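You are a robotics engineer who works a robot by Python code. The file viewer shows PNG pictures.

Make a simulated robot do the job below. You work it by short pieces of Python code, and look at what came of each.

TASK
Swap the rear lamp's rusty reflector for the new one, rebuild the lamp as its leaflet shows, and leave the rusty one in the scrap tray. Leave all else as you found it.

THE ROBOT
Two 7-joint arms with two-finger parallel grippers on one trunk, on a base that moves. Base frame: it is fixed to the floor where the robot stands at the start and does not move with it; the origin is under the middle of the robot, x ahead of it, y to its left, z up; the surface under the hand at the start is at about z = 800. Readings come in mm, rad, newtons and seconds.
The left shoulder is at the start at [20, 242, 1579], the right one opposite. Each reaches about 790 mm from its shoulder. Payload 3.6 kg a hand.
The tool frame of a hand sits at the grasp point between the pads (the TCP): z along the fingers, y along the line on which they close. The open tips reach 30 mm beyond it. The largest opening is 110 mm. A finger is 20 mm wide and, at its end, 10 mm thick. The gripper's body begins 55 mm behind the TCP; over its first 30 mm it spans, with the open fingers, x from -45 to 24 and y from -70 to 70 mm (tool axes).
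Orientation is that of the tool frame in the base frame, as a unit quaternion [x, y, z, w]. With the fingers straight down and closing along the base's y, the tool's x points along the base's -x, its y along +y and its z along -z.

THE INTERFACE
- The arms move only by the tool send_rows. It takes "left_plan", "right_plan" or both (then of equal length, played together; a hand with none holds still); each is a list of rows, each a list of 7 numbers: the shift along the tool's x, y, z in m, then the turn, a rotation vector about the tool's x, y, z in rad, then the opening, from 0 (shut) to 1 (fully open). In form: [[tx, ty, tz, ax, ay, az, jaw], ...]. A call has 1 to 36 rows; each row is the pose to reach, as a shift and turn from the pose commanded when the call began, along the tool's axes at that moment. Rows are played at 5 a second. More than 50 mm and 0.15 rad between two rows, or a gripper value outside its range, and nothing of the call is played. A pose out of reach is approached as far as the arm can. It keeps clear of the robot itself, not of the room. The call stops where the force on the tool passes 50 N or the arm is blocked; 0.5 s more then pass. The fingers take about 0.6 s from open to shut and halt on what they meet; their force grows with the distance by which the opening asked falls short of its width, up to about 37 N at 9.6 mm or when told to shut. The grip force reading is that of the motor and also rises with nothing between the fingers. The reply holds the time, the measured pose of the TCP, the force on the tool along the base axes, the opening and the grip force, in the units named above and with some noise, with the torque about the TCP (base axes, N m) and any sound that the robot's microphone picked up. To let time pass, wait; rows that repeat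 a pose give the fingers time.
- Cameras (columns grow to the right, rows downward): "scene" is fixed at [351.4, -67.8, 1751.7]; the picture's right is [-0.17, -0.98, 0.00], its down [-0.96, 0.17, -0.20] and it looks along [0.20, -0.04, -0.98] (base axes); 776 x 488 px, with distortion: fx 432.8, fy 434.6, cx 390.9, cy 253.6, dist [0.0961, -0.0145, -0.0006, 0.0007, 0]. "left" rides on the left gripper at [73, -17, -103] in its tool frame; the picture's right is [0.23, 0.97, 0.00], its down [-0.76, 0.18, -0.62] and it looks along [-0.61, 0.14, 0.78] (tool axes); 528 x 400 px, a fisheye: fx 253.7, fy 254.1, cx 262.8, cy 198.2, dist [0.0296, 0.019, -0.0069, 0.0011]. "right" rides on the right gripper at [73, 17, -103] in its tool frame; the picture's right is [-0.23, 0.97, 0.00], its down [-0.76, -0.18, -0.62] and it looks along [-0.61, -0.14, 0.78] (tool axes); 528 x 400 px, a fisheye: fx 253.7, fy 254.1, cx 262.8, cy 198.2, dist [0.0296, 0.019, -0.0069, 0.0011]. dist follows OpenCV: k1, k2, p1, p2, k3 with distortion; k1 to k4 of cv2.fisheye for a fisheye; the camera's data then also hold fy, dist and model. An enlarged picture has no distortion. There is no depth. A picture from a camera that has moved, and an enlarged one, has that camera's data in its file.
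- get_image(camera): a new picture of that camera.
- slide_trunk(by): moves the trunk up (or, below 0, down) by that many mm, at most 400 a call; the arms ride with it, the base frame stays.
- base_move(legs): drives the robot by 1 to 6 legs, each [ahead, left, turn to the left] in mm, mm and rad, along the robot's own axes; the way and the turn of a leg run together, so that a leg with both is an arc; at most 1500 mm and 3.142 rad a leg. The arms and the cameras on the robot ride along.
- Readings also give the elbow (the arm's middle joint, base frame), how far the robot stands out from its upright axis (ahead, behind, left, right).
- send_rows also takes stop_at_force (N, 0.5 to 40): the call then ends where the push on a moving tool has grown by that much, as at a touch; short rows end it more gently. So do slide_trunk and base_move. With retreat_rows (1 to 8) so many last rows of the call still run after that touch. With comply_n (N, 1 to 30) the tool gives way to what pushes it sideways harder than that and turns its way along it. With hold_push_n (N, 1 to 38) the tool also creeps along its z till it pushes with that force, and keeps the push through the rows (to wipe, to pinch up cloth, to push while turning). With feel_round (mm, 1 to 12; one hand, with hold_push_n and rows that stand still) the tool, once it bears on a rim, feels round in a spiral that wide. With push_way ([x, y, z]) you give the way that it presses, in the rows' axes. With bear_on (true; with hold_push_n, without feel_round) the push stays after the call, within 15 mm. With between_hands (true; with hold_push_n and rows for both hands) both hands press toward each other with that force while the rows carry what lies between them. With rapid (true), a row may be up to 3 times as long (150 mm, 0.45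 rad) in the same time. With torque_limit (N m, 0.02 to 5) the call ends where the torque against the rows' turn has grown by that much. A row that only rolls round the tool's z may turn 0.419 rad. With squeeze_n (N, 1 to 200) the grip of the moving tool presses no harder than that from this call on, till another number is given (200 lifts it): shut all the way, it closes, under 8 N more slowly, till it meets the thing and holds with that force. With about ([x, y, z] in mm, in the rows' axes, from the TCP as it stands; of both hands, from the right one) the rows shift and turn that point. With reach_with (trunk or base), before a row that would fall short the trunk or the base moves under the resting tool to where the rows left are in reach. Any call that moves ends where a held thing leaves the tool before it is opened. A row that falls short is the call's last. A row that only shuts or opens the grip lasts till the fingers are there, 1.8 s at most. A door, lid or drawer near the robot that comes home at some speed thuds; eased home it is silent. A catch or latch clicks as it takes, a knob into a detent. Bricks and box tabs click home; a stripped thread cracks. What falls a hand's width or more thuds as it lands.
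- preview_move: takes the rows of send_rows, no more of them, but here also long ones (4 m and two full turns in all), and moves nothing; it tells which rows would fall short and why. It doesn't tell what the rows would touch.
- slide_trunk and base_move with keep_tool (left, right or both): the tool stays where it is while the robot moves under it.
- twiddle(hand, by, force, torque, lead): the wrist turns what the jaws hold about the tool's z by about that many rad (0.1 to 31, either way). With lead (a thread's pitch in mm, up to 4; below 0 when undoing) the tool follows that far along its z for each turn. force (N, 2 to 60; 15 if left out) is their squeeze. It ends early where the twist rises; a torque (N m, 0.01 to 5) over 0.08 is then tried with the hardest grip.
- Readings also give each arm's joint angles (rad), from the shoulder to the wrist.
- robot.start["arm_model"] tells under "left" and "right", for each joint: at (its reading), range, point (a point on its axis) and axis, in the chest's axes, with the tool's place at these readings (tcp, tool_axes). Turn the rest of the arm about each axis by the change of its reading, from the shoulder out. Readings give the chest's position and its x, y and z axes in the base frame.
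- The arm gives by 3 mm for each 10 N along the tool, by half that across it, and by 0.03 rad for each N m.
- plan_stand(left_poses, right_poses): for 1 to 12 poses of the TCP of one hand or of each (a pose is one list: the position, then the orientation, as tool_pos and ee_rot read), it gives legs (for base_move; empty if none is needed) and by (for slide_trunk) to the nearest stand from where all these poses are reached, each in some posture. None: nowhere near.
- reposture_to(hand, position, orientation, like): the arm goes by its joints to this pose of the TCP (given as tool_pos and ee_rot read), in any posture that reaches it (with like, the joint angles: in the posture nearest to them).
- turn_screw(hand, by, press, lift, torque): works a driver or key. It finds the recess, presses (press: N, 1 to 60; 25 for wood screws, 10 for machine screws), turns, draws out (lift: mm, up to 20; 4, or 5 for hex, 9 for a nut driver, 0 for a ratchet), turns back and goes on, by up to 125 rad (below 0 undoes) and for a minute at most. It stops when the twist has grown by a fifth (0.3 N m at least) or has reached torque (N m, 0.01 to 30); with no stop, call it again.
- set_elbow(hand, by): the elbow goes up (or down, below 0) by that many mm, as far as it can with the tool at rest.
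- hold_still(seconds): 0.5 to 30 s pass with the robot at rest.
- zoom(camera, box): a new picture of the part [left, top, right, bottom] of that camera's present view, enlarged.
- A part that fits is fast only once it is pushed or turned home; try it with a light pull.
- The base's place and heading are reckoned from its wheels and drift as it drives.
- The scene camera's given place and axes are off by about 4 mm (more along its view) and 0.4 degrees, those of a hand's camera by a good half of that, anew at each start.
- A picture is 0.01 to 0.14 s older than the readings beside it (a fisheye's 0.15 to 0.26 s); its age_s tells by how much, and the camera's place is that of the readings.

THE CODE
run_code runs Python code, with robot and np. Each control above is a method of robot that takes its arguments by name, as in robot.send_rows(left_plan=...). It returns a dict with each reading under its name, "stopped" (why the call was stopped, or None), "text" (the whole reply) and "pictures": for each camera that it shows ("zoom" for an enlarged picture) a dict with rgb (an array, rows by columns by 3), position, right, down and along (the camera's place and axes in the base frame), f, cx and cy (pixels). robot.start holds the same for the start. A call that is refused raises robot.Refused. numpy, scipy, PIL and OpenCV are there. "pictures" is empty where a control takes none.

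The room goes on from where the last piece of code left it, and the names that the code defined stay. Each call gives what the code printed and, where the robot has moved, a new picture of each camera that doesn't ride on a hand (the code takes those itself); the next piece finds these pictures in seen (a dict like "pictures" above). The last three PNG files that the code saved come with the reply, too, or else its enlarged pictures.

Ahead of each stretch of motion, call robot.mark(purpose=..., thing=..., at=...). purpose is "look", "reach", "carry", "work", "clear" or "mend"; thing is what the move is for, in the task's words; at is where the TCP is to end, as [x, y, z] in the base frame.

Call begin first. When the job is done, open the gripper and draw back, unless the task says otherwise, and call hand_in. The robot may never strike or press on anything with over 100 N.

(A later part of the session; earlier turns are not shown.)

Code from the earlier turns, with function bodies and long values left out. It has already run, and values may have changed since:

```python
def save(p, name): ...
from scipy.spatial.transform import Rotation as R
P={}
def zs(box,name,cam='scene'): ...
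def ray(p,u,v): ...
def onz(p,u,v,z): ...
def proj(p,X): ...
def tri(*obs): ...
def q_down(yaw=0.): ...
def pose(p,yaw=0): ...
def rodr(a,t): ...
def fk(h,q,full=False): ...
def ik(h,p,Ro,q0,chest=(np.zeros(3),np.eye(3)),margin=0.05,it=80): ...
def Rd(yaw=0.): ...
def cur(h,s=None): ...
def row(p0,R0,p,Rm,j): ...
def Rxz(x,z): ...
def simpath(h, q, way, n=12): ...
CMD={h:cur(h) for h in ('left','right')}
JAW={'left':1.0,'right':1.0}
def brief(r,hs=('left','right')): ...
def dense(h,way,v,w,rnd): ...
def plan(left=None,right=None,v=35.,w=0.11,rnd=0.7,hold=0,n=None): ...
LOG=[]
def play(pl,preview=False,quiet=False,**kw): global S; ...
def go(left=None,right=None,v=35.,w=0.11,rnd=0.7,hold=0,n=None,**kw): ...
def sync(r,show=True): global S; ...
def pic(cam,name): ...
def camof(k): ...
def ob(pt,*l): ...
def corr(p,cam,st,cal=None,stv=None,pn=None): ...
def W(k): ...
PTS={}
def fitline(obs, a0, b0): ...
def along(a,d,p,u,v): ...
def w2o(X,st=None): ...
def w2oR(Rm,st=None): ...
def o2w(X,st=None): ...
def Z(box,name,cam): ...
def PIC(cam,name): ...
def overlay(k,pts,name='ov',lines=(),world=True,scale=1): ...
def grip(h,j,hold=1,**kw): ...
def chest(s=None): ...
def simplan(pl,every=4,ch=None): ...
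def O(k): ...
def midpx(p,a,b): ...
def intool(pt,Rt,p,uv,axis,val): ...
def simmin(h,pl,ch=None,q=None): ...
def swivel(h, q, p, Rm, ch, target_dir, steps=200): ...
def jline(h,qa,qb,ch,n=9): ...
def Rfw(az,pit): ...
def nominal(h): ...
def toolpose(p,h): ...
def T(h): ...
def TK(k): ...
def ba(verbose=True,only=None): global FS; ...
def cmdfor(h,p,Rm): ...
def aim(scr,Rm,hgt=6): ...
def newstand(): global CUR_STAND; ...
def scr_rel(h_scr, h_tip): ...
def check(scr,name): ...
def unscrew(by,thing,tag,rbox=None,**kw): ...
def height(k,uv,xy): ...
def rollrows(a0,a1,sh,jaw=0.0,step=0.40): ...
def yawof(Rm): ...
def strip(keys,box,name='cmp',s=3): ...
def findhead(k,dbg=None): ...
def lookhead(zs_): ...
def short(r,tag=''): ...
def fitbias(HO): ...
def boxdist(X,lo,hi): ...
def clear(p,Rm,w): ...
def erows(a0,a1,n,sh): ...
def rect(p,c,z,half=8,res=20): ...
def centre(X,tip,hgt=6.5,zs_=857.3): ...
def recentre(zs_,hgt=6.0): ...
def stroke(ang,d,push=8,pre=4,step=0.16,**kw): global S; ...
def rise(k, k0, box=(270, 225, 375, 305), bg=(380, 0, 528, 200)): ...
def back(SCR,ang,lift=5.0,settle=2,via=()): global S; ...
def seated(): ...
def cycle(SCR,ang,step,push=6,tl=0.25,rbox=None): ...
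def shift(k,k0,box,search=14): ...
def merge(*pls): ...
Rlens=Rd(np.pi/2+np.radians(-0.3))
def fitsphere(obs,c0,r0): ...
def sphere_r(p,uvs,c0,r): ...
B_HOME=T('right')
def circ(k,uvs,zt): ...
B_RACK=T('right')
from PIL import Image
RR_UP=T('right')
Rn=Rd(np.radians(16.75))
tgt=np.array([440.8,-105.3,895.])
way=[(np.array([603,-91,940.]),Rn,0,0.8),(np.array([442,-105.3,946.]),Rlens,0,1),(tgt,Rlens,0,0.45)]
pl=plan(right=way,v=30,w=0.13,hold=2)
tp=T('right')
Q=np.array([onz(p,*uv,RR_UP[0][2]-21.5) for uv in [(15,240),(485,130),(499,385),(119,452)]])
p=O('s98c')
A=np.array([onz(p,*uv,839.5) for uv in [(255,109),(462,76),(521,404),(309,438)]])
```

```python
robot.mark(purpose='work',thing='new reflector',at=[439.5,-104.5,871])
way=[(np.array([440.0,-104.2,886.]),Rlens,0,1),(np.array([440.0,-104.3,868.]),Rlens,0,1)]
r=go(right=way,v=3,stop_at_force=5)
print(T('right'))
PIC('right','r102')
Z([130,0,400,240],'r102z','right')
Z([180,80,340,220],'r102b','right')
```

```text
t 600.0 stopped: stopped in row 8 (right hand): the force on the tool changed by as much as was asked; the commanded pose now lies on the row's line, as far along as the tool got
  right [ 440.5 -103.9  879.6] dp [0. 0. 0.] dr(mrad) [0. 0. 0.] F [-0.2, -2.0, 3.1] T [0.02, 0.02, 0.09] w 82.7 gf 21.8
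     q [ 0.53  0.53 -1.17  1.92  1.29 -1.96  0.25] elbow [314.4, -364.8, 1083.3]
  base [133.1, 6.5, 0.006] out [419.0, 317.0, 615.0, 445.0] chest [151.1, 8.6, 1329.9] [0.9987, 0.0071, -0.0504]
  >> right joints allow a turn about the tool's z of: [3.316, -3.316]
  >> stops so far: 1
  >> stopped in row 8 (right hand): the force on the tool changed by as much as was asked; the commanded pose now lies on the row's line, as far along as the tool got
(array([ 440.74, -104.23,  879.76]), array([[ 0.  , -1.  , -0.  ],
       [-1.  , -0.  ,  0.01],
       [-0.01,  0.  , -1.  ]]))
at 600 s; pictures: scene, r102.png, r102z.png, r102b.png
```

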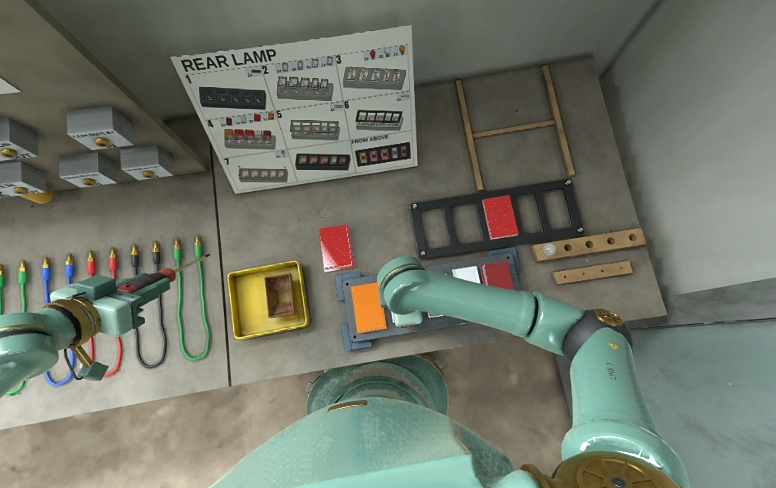

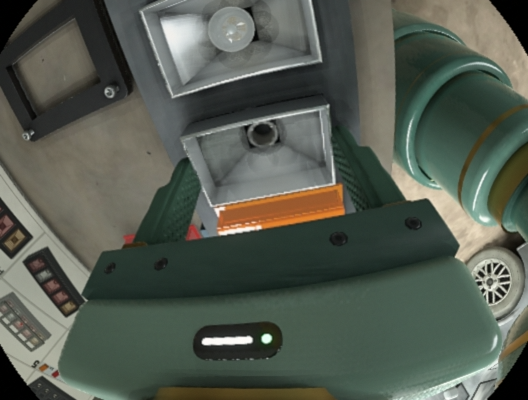

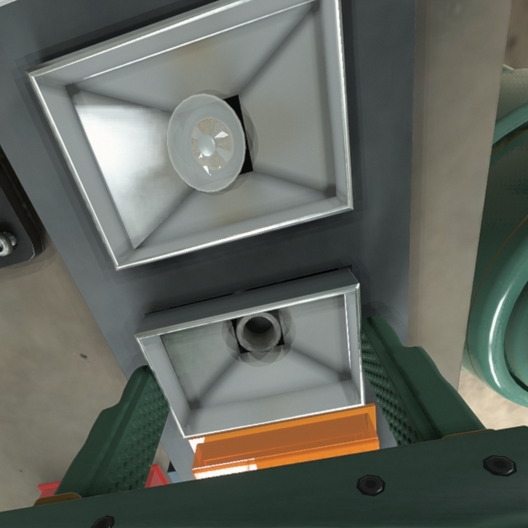

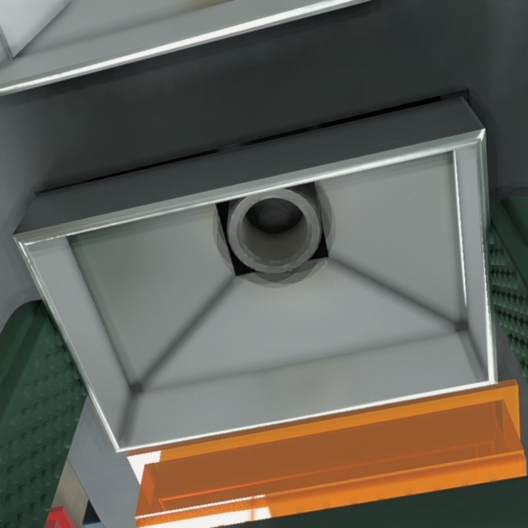

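```python
p0,R0=CMD['right']
R1=R.from_rotvec([0,0,0.006]).as_matrix()@R0
way=[(p0+[-0.3,-0.9,-0.3],R1,0,0.3),(np.array([p0[0]-0.3,p0[1]-0.9,868.]),R1,0,1)]
r=go(right=way,v=2,stop_at_force=5)
print(T('right'))
PIC('right','r103')
Z([130,0,400,240],'r103z','right')
Z([180,80,340,220],'r103b','right')
```

```text
t 601.5 stopped: stopped in row 5 (right hand): the force on the tool changed by as much as was asked; the commanded pose now lies on the row's line, as far along as the tool got
  right [ 440.6 -103.7  879.6] dp [0. 0. 0.] dr(mrad) [0. 0. 0.] F [-2.2, -0.9, 0.7] T [-0.01, -0.03, 0.01] w 82.7 gf 21.5
     q [ 0.53  0.53 -1.17  1.92  1.29 -1.96  0.25] elbow [316.8, -364.9, 1079.5]
  base [133.1, 6.5, 0.006] out [419.0, 317.0, 616.0, 445.0] chest [151.1, 8.7, 1329.9] [0.9987, 0.0071, -0.0503]
  >> right joints allow a turn about the tool's z of: [3.316, -3.316]
  >> stops so far: 1
  >> stopped in row 5 (right hand): the force on the tool changed by as much as was asked; the commanded pose now lies on the row's line, as far along as the tool got
(array([ 441.09, -103.47,  881.18]), array([[ 0.  , -1.  , -0.  ],
       [-1.  , -0.  ,  0.01],
       [-0.01,  0.  , -1.  ]]))
at 601 s; pictures: scene, r103.png, r103z.png, r103b.png
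```

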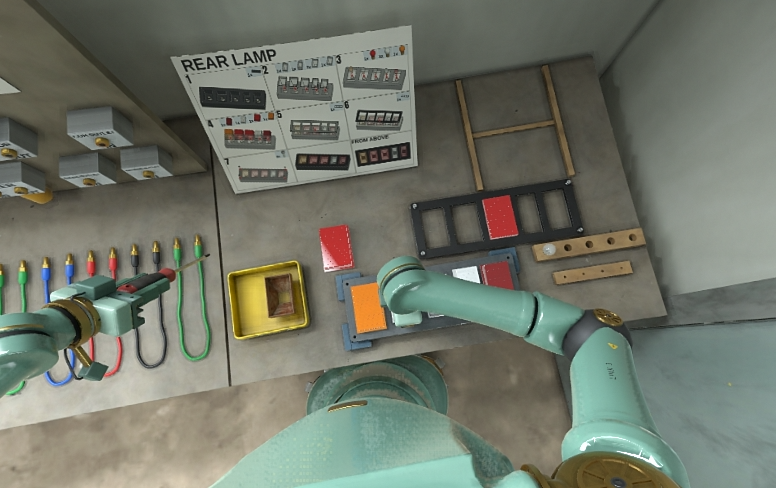

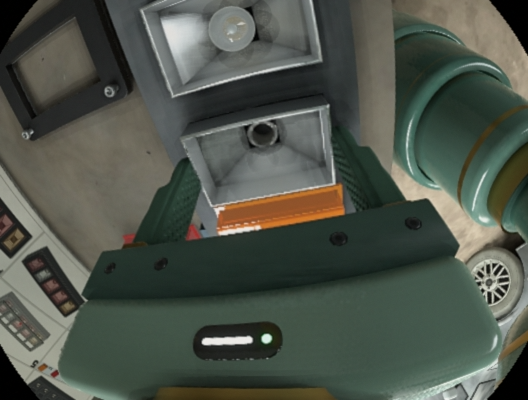

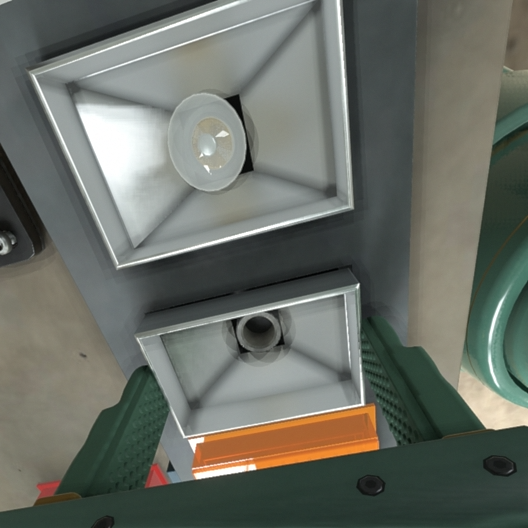

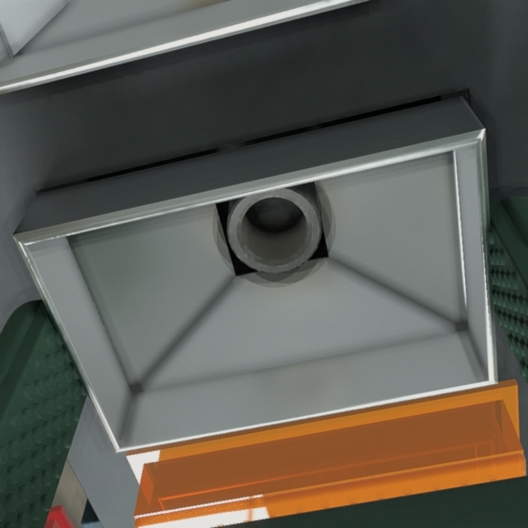

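```python
p0,R0=CMD['right']
rows=[(p0+[-0.8,-0.5,0],R1,0),(p0+[-1.5,-1.0,0],R1,0)]+[(p0+[-1.6,-1.1,0],R1,0)]*11
r=play({'right':rows},hold_push_n=3)
print(T('right'))
PIC('right','r104')
Z([130,0,400,240],'r104z','right')
Z([180,80,340,220],'r104b','right')
```

```text
t 604.5 stopped: None
  right [ 440.4 -106.3  872.3] dp [0. 0. 0.] dr(mrad) [0. 0. 0.] F [-0.8, 2.0, 2.2] T [0.07, 0.11, 0.07] w 82.7 gf 22.0
     q [ 0.52  0.53 -1.18  1.9   1.26 -1.93  0.22] elbow [312.5, -362.8, 1080.0]
  base [133.1, 6.5, 0.006] out [419.0, 317.0, 616.0, 445.0] chest [151.4, 8.9, 1329.9] [0.9987, 0.0071, -0.0506]
  >> right joints allow a turn about the tool's z of: [3.316, -3.316]
  >> stops so far: 1
(array([ 440.51, -104.9 ,  873.94]), array([[ 0.  , -1.  , -0.  ],
       [-1.  , -0.  ,  0.01],
       [-0.01,  0.  , -1.  ]]))
at 604 s; pictures: scene, r104.png, r104z.png, r104b.png
```

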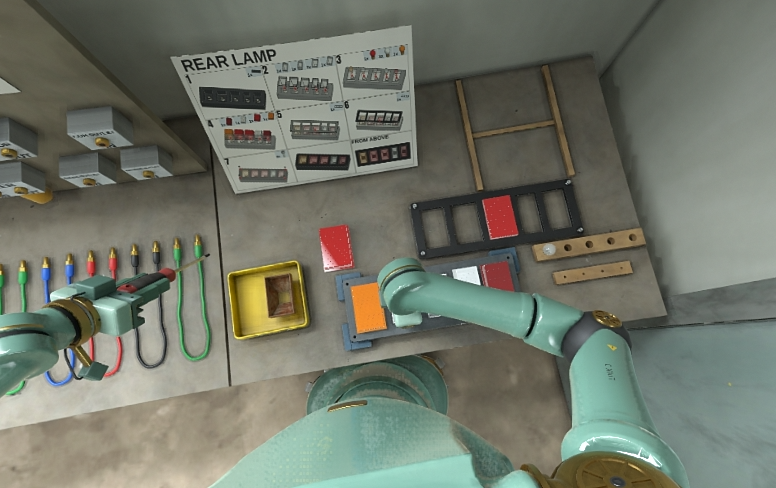

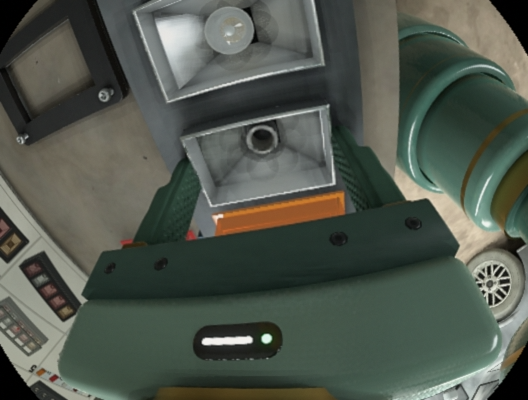

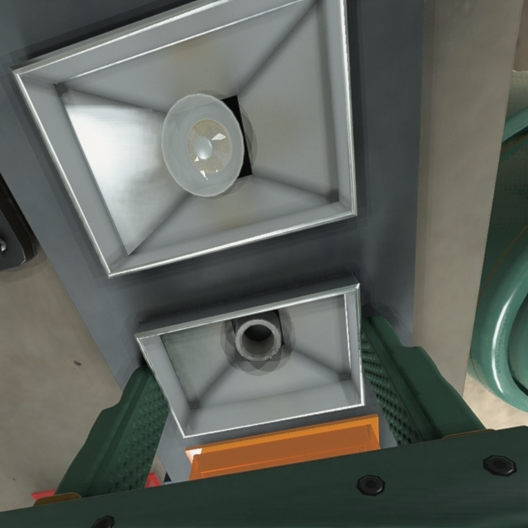

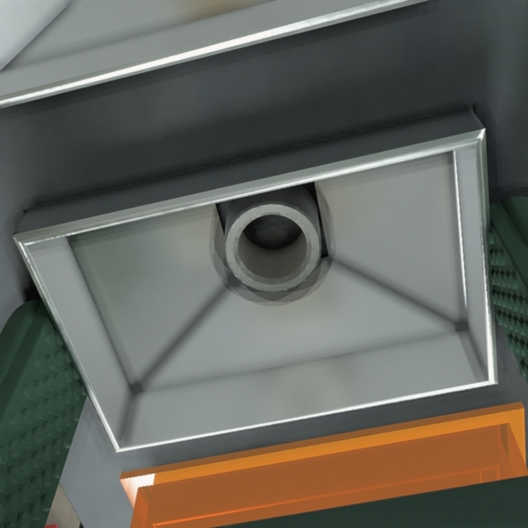

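```python
for t in LOG[-14:]:
    for l in t.split('\n'):
        if 'sound' in l.lower() or 'micro' in l.lower() or 'heard' in l.lower(): print(l)
p0,R0=CMD['right']
rows=[(p0+[-0.2,0.4,0],R0,0)]*7
r=play({'right':rows},hold_push_n=10)
print(T('right'))
PIC('right','r105')
Z([130,0,400,240],'r105z','right')
a=P['r94z']['rgb'].astype(float); b=P['r105z']['rgb'].astype(float)
Image.fromarray(((a+b)/2).astype('uint8')).resize((1056,1056)).save('mix.png')
```

```text
t 606.0 stopped: None
  right [ 440.4 -106.   872.2] dp [0. 0. 0.] dr(mrad) [0. 0. 0.] F [0.5, -0.4, 9.6] T [-0.15, 0.11, 0.02] w 82.7 gf 21.5
     q [ 0.52  0.52 -1.18  1.89  1.26 -1.94  0.22] elbow [312.1, -363.4, 1082.4]
  base [133.1, 6.5, 0.006] out [419.0, 317.0, 616.0, 444.0] chest [151.9, 10.4, 1329.4] [0.9987, 0.007, -0.0502]
  >> right joints allow a turn about the tool's z of: [3.316, -3.316]
  >> stops so far: 1
(array([ 439.34, -104.92,  872.26]), array([[ 0., -1., -0.],
       [-1., -0.,  0.],
       [-0.,  0., -1.]]))
at 606 s; pictures: scene, r105.png, r105z.png, mix.png
```

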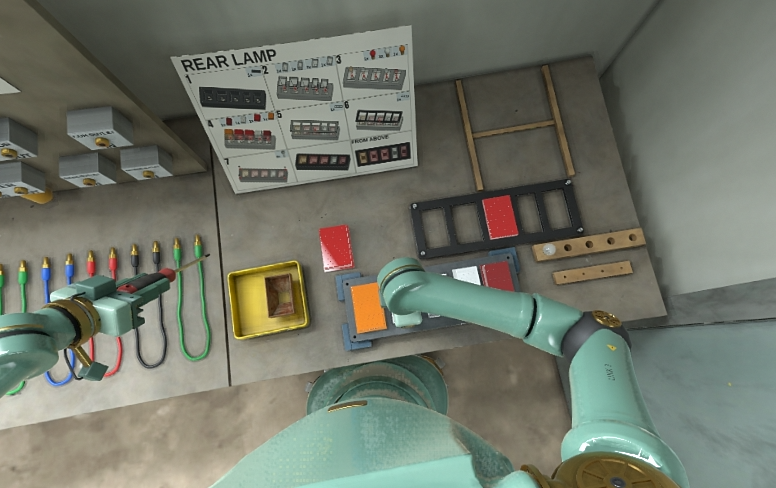

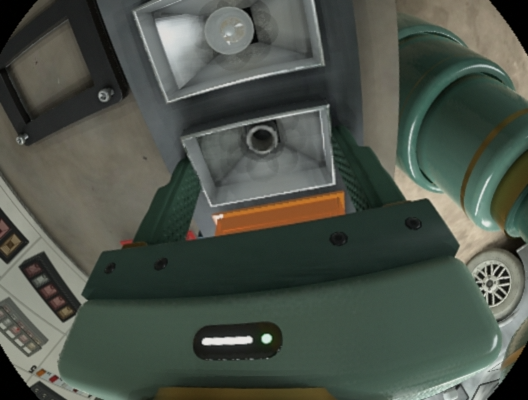

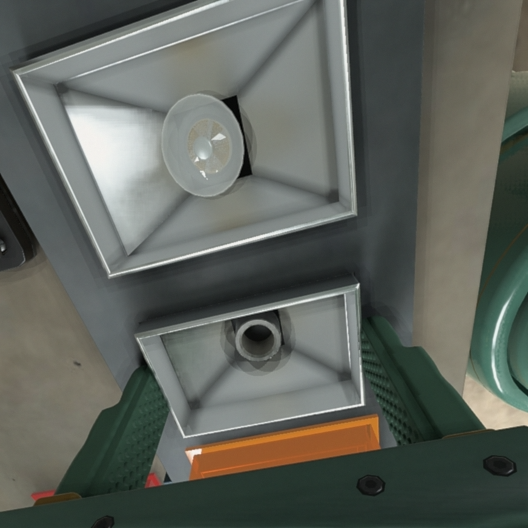

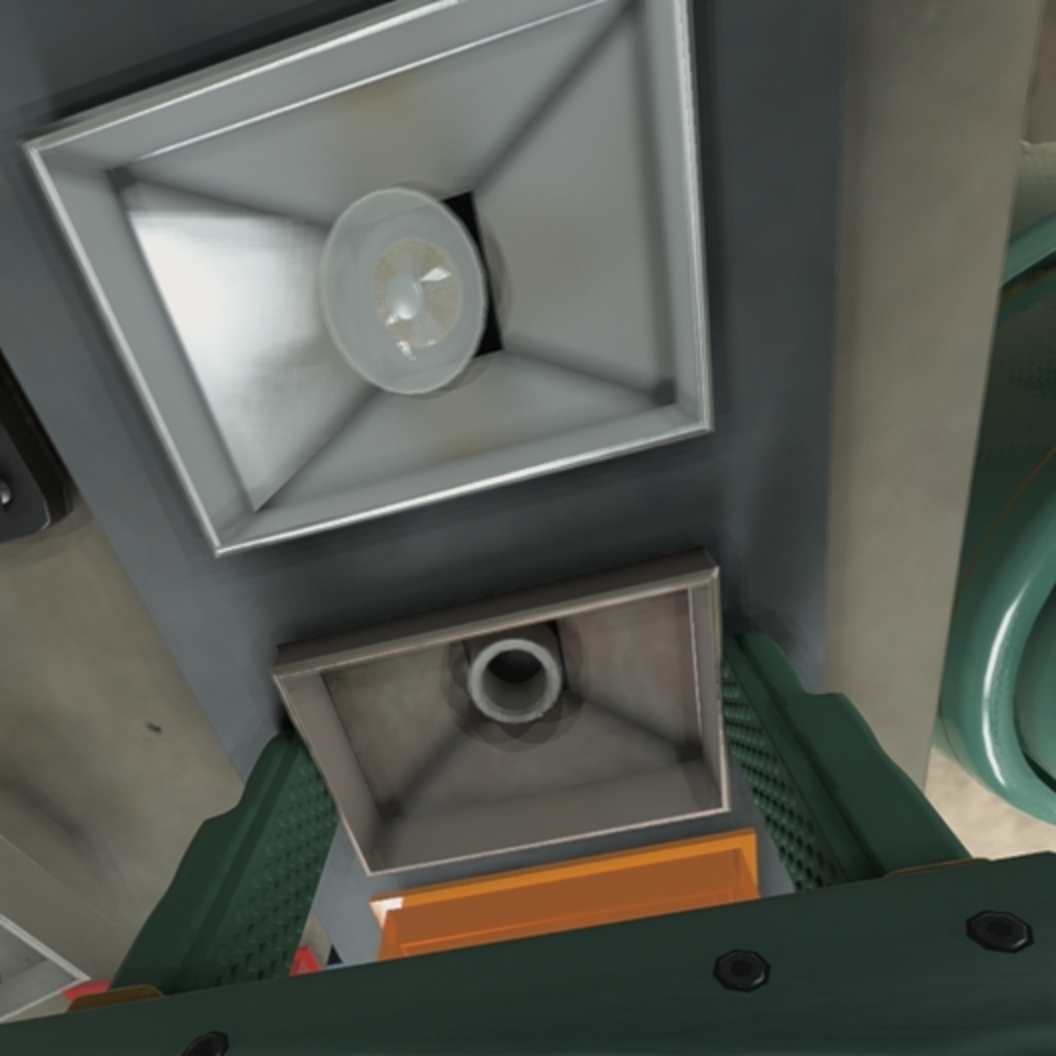

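```python
print(B_RACK,np.degrees(yawof(B_RACK[1]))); print(B_HOME,np.degrees(yawof(B_HOME[1])))
print([k for k in P.keys() if k[0]=='r' and k[1:3].isdigit() and 76<=int(k[1:3])<=91])
print({k:v for k,v in PTS.items() if k.startswith('bh')})
for k in ['r78','r79','r80','r81','r82','r83','r84','r85','r86','r87','r88','r89','r90']:
    if k in P:
        try: print(k,toolpose(P[k],'right')[0] if 'model' in P[k] and P[k]['model']=='fisheye' else '', P[k]['position'], P[k]['rgb'].shape)
        except Exception as e: print(k,e)
Z([525,230,585,270],'s105b','scene')
```

```text
(array([ 499.71, -432.3 ,  858.31]), array([[-0.01, -1.  ,  0.  ],
       [-1.  ,  0.01, -0.  ],
       [ 0.  , -0.  , -1.  ]])) 89.5497530037243
(array([ 441.29, -104.39,  865.91]), array([[-0., -1., -0.],
       [-1.,  0.,  0.],
       [-0.,  0., -1.]])) 89.84565948657874
['r76', 'r77', 'r81', 'r82', 'r83', 'r84', 'r85', 'r86', 'r87', 'r88', 'r89', 'r90', 'r91']
{'bh0': array([ 496.79, -434.2 ,  818.6 ]), 'bh1': array([ 496.49, -480.06,  818.83]), 'bh2': array([ 496.38, -526.26,  818.62]), 'bh3': array([ 496.01, -572.08,  818.61]), 'bh4': array([ 495.71, -618.31,  818.49])}
r81  [ 423.1 -179.6  998.9] (528, 528, 3)
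r82  [ 423.  -181.8  969.1] (528, 528, 3)
r83  [ 424.5 -177.8  969.3] (528, 528, 3)
r84  [ 420.7 -178.4  985.1] (528, 528, 3)
r85  [ 478.3 -506.1  988.2] (528, 528, 3)
r86  [ 480.8 -502.9  982.3] (528, 528, 3)
r87  [ 483.9 -503.4  977.8] (528, 528, 3)
r88  [ 483. -503.  978.] (528, 528, 3)
r89  [ 482.4 -504.2  973.1] (528, 528, 3)
r90  [ 481.9 -505.2  961.9] (528, 528, 3)
at 606 s; pictures: s105b.png
```

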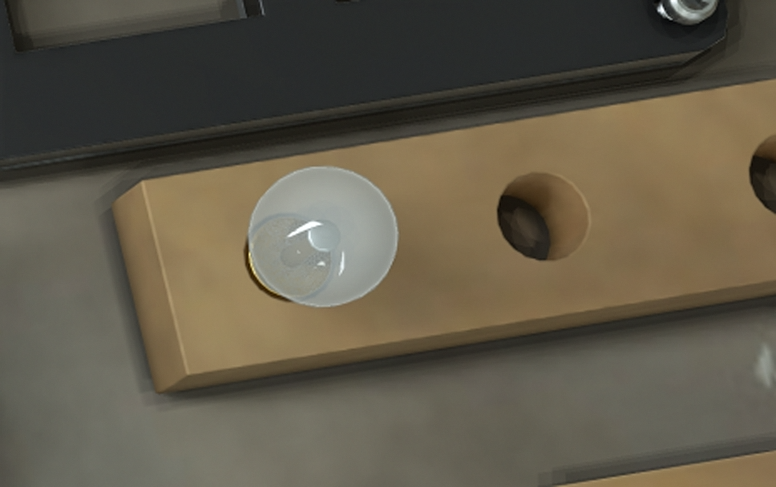

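View /tmp

```text
4.0K	/tmp
```

```python
ims=[P[k]['rgb'] for k in ['r81','r82','r83','r84','r89','r90']]
Image.fromarray(np.vstack([np.hstack(ims[:3]),np.hstack(ims[3:])])).save('old.png')
p0,R0=CMD['right']
hov=np.array([500.0,-432.3,885.])
JAW['right']=0.9
way=[(p0+[0,0,38],Rlens,0.9,0.8),(np.array([470,-270,915.]),Rlens,0.45,1),(np.array([500,-428,912.]),Rlens,0.36,1),(hov,Rlens,0.36,0.5)]
pl=plan(right=way,v=35,hold=2)
JAW['right']=0.0
print(simmin('right',pl['right'])); play(pl,preview=True)
print([(x[0].round(),round(x[2],2)) for x in pl['right']])
```

```text
(np.float64(-510.0), array([ 246., -504., 1194.]), array([ 0.4 ,  1.13, -0.82,  1.6 ,  1.52, -1.41, -0.79]), np.float64(0.0))
17 rows every row is in reach
[(array([ 440., -106.,  878.]), np.float64(0.9)), (array([ 441., -109.,  894.]), np.float64(0.9)), (array([ 444., -124.,  908.]), np.float64(0.45)), (array([ 449., -154.,  912.]), np.float64(0.45)), (array([ 455., -186.,  913.]), np.float64(0.45)), (array([ 461., -220.,  914.]), np.float64(0.45)), (array([ 467., -253.,  914.]), np.float64(0.45)), (array([ 473., -287.,  915.]), np.float64(0.36)), (array([ 479., -320.,  914.]), np.float64(0.36)), (array([ 486., -354.,  913.]), np.float64(0.36)), (array([ 492., -387.,  913.]), np.float64(0.36)), (array([ 498., -415.,  909.]), np.float64(0.36)), (array([ 500., -429.,  899.]), np.float64(0.36)), (array([ 500., -432.,  888.]), np.float64(0.36)), (array([ 500., -432.,  885.]), 0.36), (array([ 500., -432.,  885.]), 0.36), (array([ 500., -432.,  885.]), 0.36)]
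at 606 s; pictures: scene, old.png
```

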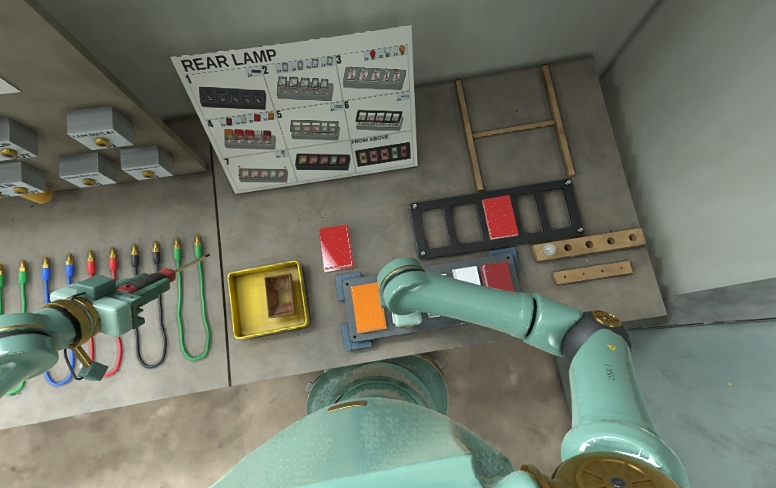

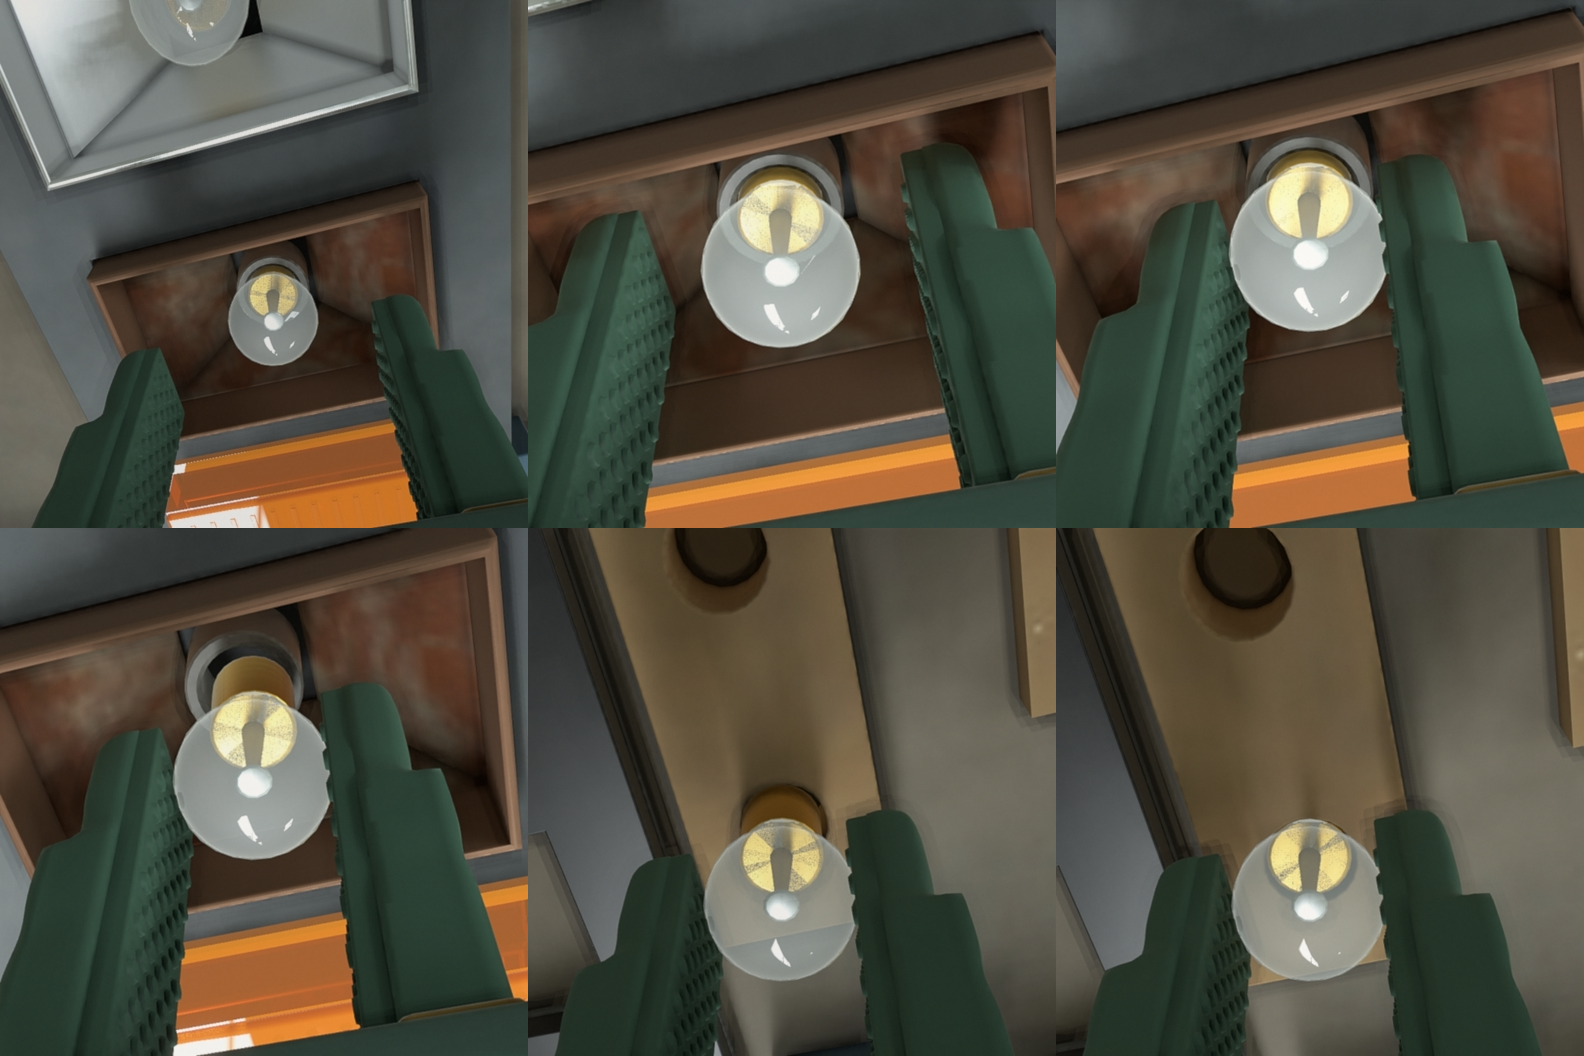

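```python
robot.mark(purpose='clear',thing='new reflector',at=list(p0+[0,0,38]))
r=play({'right':[(p0,R0,0.9)]},quiet=True); print(r['right_gripper_width'])
robot.mark(purpose='reach',thing='bulb',at=[500,-432,852])
r=play(pl)
print(T('right'))
PIC('right','r106')
Z([215,90,315,190],'r106z','right')
Z([375,270,430,330],'s106c','scene')
print(P['r90']['f'],P['r106z']['f'],TK('r90')['along'],TK('r106z')['along'])
```

```text
99.1
t 610.9 stopped: None
  right [ 500.6 -429.9  880.4] dp [ 0.6  2.4 -4.6] dr(mrad) [ 8. -3.  8.] F [0.0, 0.4, 0.5] T [0.01, -0.03, -0.01] w 39.8 gf 0.0
     q [ 0.43  1.14 -0.87  1.59  1.52 -1.37 -0.8 ] elbow [248.7, -503.8, 1197.5]
  base [133.1, 6.5, 0.006] out [422.0, 317.0, 615.0, 586.0] chest [152.2, 10.2, 1329.4] [0.9987, 0.007, -0.0505]
  >> right joints allow a turn about the tool's z of: [3.665, -2.094]
  >> stops so far: 1
(array([ 500.23, -428.99,  880.62]), array([[ 0.  , -1.  ,  0.  ],
       [-1.  , -0.  ,  0.01],
       [-0.01, -0.  , -1.  ]]))
931.0 1243.9 [-0.6  -0.14  0.79] [-0.6  -0.14  0.79]
at 611 s; pictures: scene, r106.png, r106z.png, s106c.png
```

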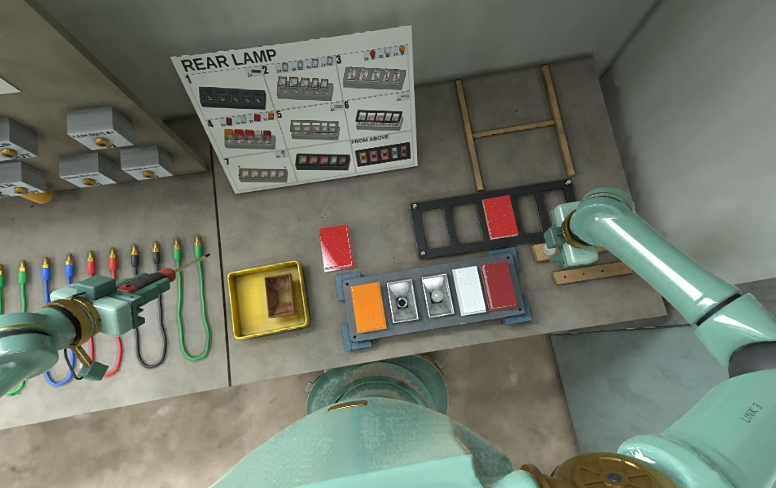

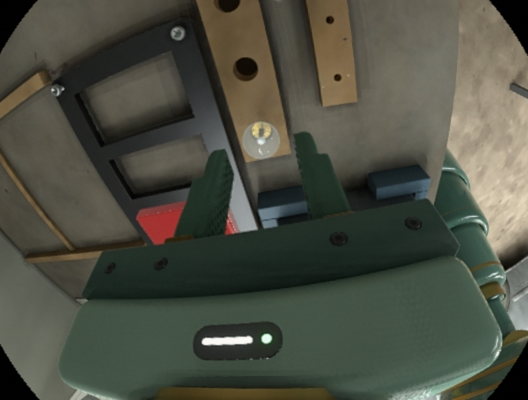

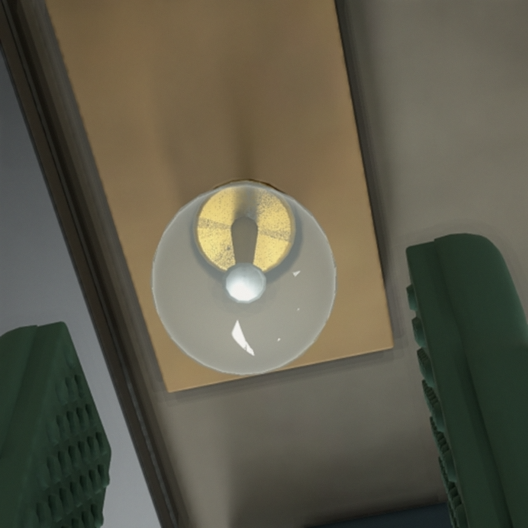

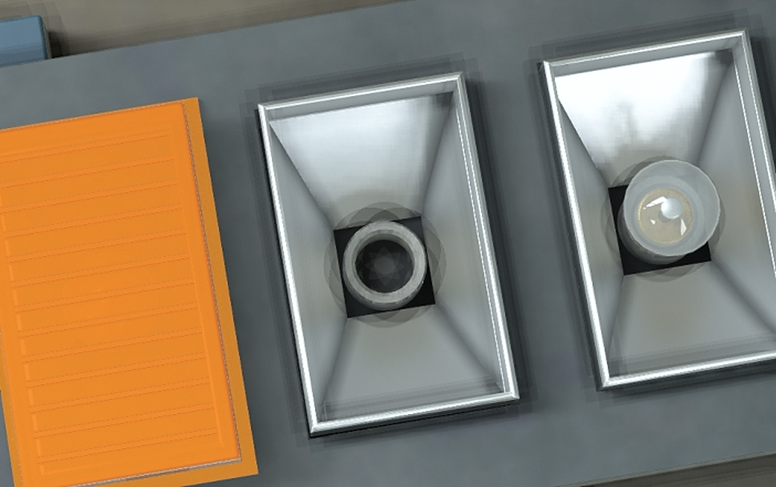

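```python
uv=[(152,285),(336,275),(243,181),(245,375)]
print(sphere_r(O('r106z'),uv,[499,-432,833],12.35), sphere_r(TK('r106z'),uv,[0,0,47],12.35))
print(onz(O('r106z'),244,279,833.3))
uv90=[(1233-1056,905-528),(1311-1056,980-528),(1310-1056,819-528),(1386-1056,893-528)]
print(sphere_r(O('r90'),uv90,[499,-432,833],12.35), sphere_r(TK('r90'),uv90,[0,0,25],12.35))
```

```text
[ 500.52 -431.61  835.8 ] [ 3.03 -0.19 44.79]
[ 500.78 -430.53  833.3 ]
[ 499.21 -434.36  836.35] [ 1.99  0.53 21.96]
at 611 s; pictures: none, as the robot has not moved
```

```python
tgt=np.array([500.2,-433.2,856.5])
r=go(right=[(tgt,Rlens,0.33,1)],v=9,hold=2)
print(T('right'))
PIC('right','r107')
Z([200,85,330,215],'r107z','right')
```

```text
t 612.6 stopped: None
  right [ 500.  -431.2  851.4] dp [-0.2  2.  -5.1] dr(mrad) [ 8. -3.  8.] F [0.7, 0.1, -0.4] T [-0.01, 0.02, -0.03] w 36.2 gf 0.0
     q [ 0.41  1.07 -0.88  1.5   1.47 -1.32 -0.85] elbow [253.2, -494.1, 1177.6]
  base [133.1, 6.5, 0.006] out [422.0, 317.0, 615.0, 576.0] chest [152.3, 10.2, 1329.4] [0.9987, 0.007, -0.0506]
  >> right joints allow a turn about the tool's z of: [3.84, -2.094]
  >> stops so far: 1
(array([ 501.1 , -431.23,  850.81]), array([[ 0.  , -1.  ,  0.  ],
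       [-1.  , -0.  ,  0.01],
       [-0.01, -0.  , -1.  ]]))
at 613 s; pictures: scene, r107.png, r107z.png
```

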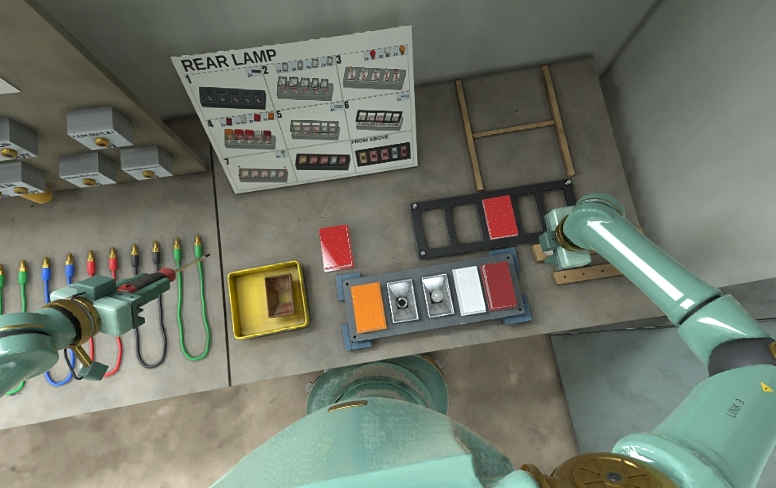

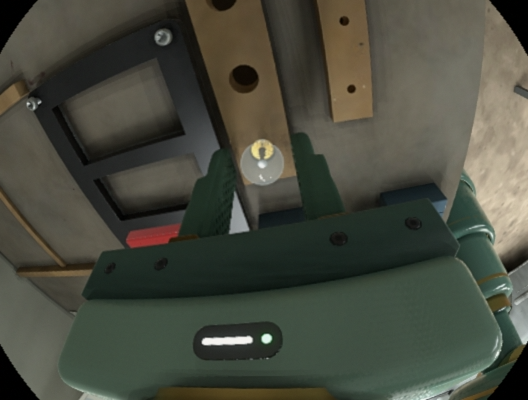

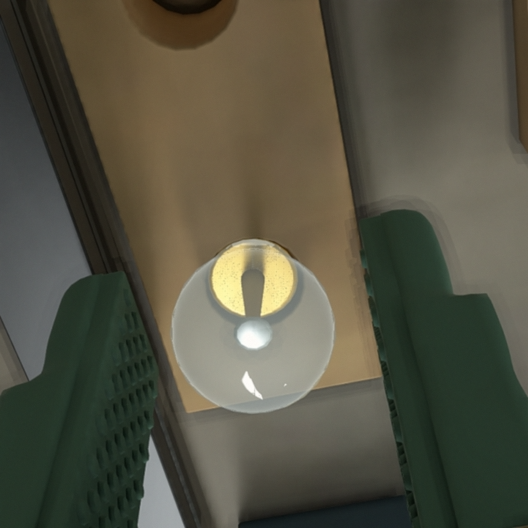

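```python
uv=[(171,330),(335,320),(252,239),(254,413)]
print(sphere_r(O('r107z'),uv,[499,-432,833],12.35), sphere_r(TK('r107z'),uv,[0,0,20],12.35))
print(tri((O('r106z'),244,285),(O('r107z'),254,333)))
r=play({'right':[(tgt,Rlens,0.0)]*3},squeeze_n=16)
print(T('right'))
PIC('right','r108')
Z([200,85,330,215],'r108z','right')
```

```text
[ 500.21 -435.13  837.38] [ 4.02  0.92 13.39]
(array([ 503.19, -421.28,  815.52]), [0.13, 0.13])
t 614.0 stopped: None
  right [ 499.9 -431.   851.9] dp [-0.3  2.2 -4.6] dr(mrad) [ 6. -9. -0.] F [0.1, 0.5, -0.2] T [-0.02, 0.01, -0.01] w 23.7 gf 15.2
     q [ 0.41  1.08 -0.87  1.51  1.46 -1.31 -0.84] elbow [249.6, -496.5, 1180.6]
  base [133.1, 6.5, 0.006] out [420.0, 317.0, 615.0, 576.0] chest [152.2, 10.2, 1329.4] [0.9987, 0.007, -0.0505]
  >> right joints allow a turn about the tool's z of: [3.84, -2.094]
  >> stops so far: 1
(array([ 500.07, -432.01,  853.41]), array([[-0.01, -1.  ,  0.01],
       [-1.  ,  0.01,  0.01],
       [-0.01, -0.01, -1.  ]]))
at 614 s; pictures: scene, r108.png, r108z.png
```

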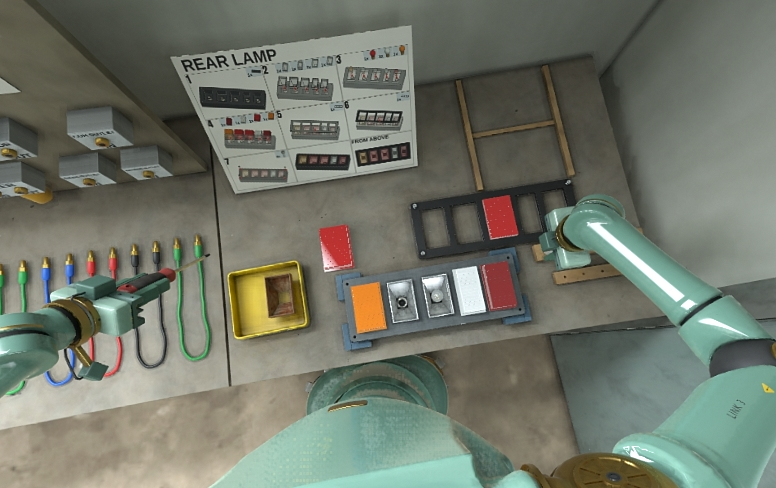

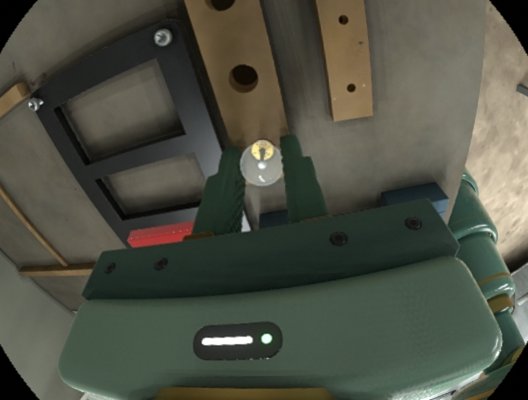

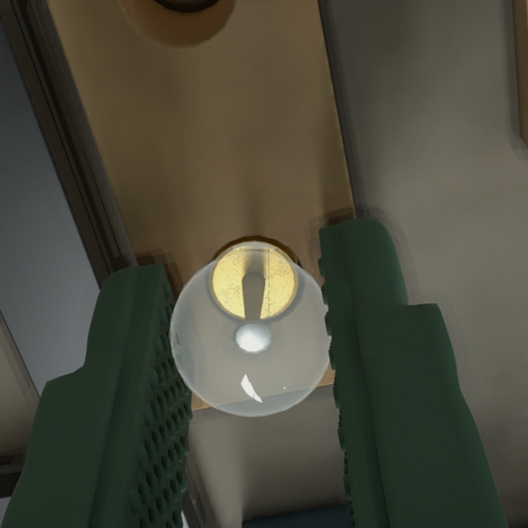

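```python
print(tri((O('r91'),265,269),(O('s106c'),385,264),(O('r104b'),272,248)))
for z in (818,822,826):
    print(z,onz(O('r91'),265,269,z),onz(O('r92z'),264,227,z),onz(O('r104b'),272,248,z),onz(O('r94z'),257,340,z),onz(O('s106c'),385,264,z))
    print('  dia',np.linalg.norm(onz(O('r104b'),226,252,z)-onz(O('r104b'),319,243,z)),np.linalg.norm(onz(O('s106c'),343,266,z)-onz(O('s106c'),427,262,z)), 'inner',np.linalg.norm(onz(O('r104b'),238,250,z)-onz(O('r104b'),306,244,z)))
```

```text
(array([ 439.13, -107.01,  826.46]), [0.42, 1.17, 1.03])
818 [ 440.17 -104.18  818.  ] [ 440.11 -104.51  818.  ] [ 441.01 -102.71  818.  ] [ 440.07 -103.7   818.  ] [ 438.76 -107.25  818.  ]
  dia 21.814152627629863 22.033055868325597 inner 15.92904377218327
822 [ 439.77 -105.71  822.  ] [ 439.71 -106.03  822.  ] [ 440.59 -104.57  822.  ] [ 439.64 -105.51  822.  ] [ 438.38 -107.1   822.  ]
  dia 21.28218941841242 21.938140801851947 inner 15.540595713280295
826 [ 439.36 -107.23  826.  ] [ 439.3  -107.55  826.  ] [ 440.17 -106.42  826.  ] [ 439.21 -107.33  826.  ] [ 438.   -106.95  826.  ]
  dia 20.750226209195034 21.843225735378297 inner 15.15214765437738
at 614 s; pictures: none, as the robot has not moved
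```

```python
robot.mark(purpose='carry',thing='bulb',at=[439.6,-105,862])
p0,R0=CMD['right']
hov=np.array([440.0,-105.0,883.])
way=[(p0+[0,0,24],Rlens,0,0.35),(p0+[-2,6,76],Rlens,0,0.8),(np.array([441,-108,930.]),Rlens,0,1),(hov,Rlens,0,0.4)]
pl=plan(right=way,v=35,hold=2)
print([x[0].round() for x in pl['right']])
r=play(pl)
print(T('right'))
PIC('right','r109')
Z([215,90,315,190],'r109z','right')
```

```text
[array([ 500., -433.,  859.]), array([ 500., -433.,  868.]), array([ 500., -433.,  882.]), array([ 499., -430.,  904.]), array([ 497., -420.,  924.]), array([ 492., -394.,  932.]), array([ 486., -360.,  932.]), array([ 480., -328.,  932.]), array([ 474., -293.,  931.]), array([ 468., -259.,  931.]), array([ 462., -225.,  931.]), array([ 456., -192.,  931.]), array([ 450., -158.,  930.]), array([ 444., -127.,  929.]), array([ 441., -110.,  921.]), array([ 441., -107.,  909.]), array([ 440., -106.,  896.]), array([ 440., -105.,  886.]), array([ 440., -105.,  883.]), array([ 440., -105.,  883.]), array([ 440., -105.,  883.])]
t 618.3 stopped: None
  right [ 439.7 -103.3  880.4] dp [-0.3  1.7 -2.6] dr(mrad) [ 7. -4. -0.] F [0.4, -0.6, 0.3] T [-0.04, -0.01, -0.01] w 23.7 gf 14.5
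     q [ 0.54  0.53 -1.19  1.93  1.28 -1.95  0.27] elbow [319.0, -368.1, 1085.7]
  base [133.1, 6.5, 0.006] out [419.0, 317.0, 616.0, 446.0] chest [152.2, 10.3, 1329.1] [0.9987, 0.007, -0.0507]
  >> right joints allow a turn about the tool's z of: [3.316, -3.316]
  >> stops so far: 1
(array([ 438.48, -102.29,  880.71]), array([[-0.01, -1.  ,  0.01],
       [-1.  ,  0.01,  0.01],
       [-0.01, -0.01, -1.  ]]))
at 618 s; pictures: scene, r109.png, r109z.png
```

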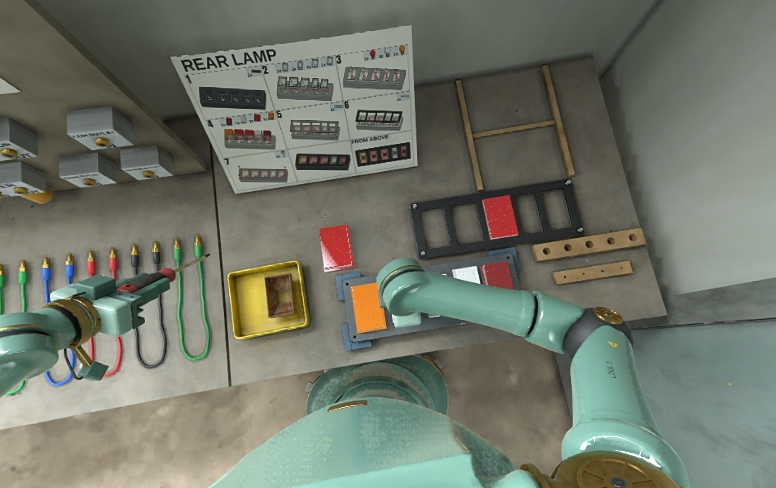

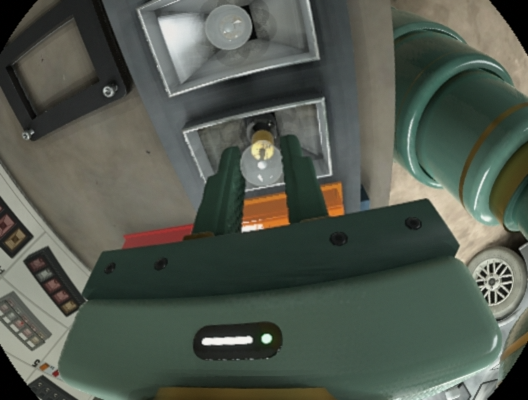

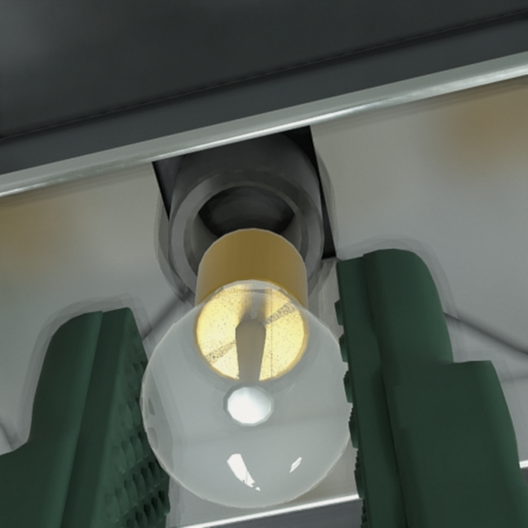

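```python
im=P['r109z']['rgb'][140:340,140:350].astype(float); im=np.clip((im/255)**0.6*255*1.1,0,255).astype('uint8')
Image.fromarray(im).resize((1050,1000),Image.BICUBIC).save('c.png')
k=TK('r109z')
for zt in (48,50,52): print('base',zt,circ(k,[(198,272),(215,243),(250,228),(285,238),(305,268)],zt))
for zt in (58,60,62): print('sock',zt,circ(k,[(168,235),(178,195),(243,168),(305,190),(324,240)],zt))
for zt in (31,33,35): print('base top',zt,circ(k,[(196,330),(250,382),(308,330),(250,281)],zt))
```

```text
base 48 [1.26 0.53 7.35]
base 50 [0.34 0.31 7.45]
base 52 [-0.58  0.1   7.54]
sock 58 [ 2.35 -0.26 11.16]
sock 60 [ 1.5  -0.47 11.29]
sock 62 [ 0.66 -0.68 11.43]
base top 31 [2.17 0.71 6.96]
base top 33 [1.15 0.47 7.06]
base top 35 [0.14 0.24 7.16]
at 618 s; pictures: c.png
```

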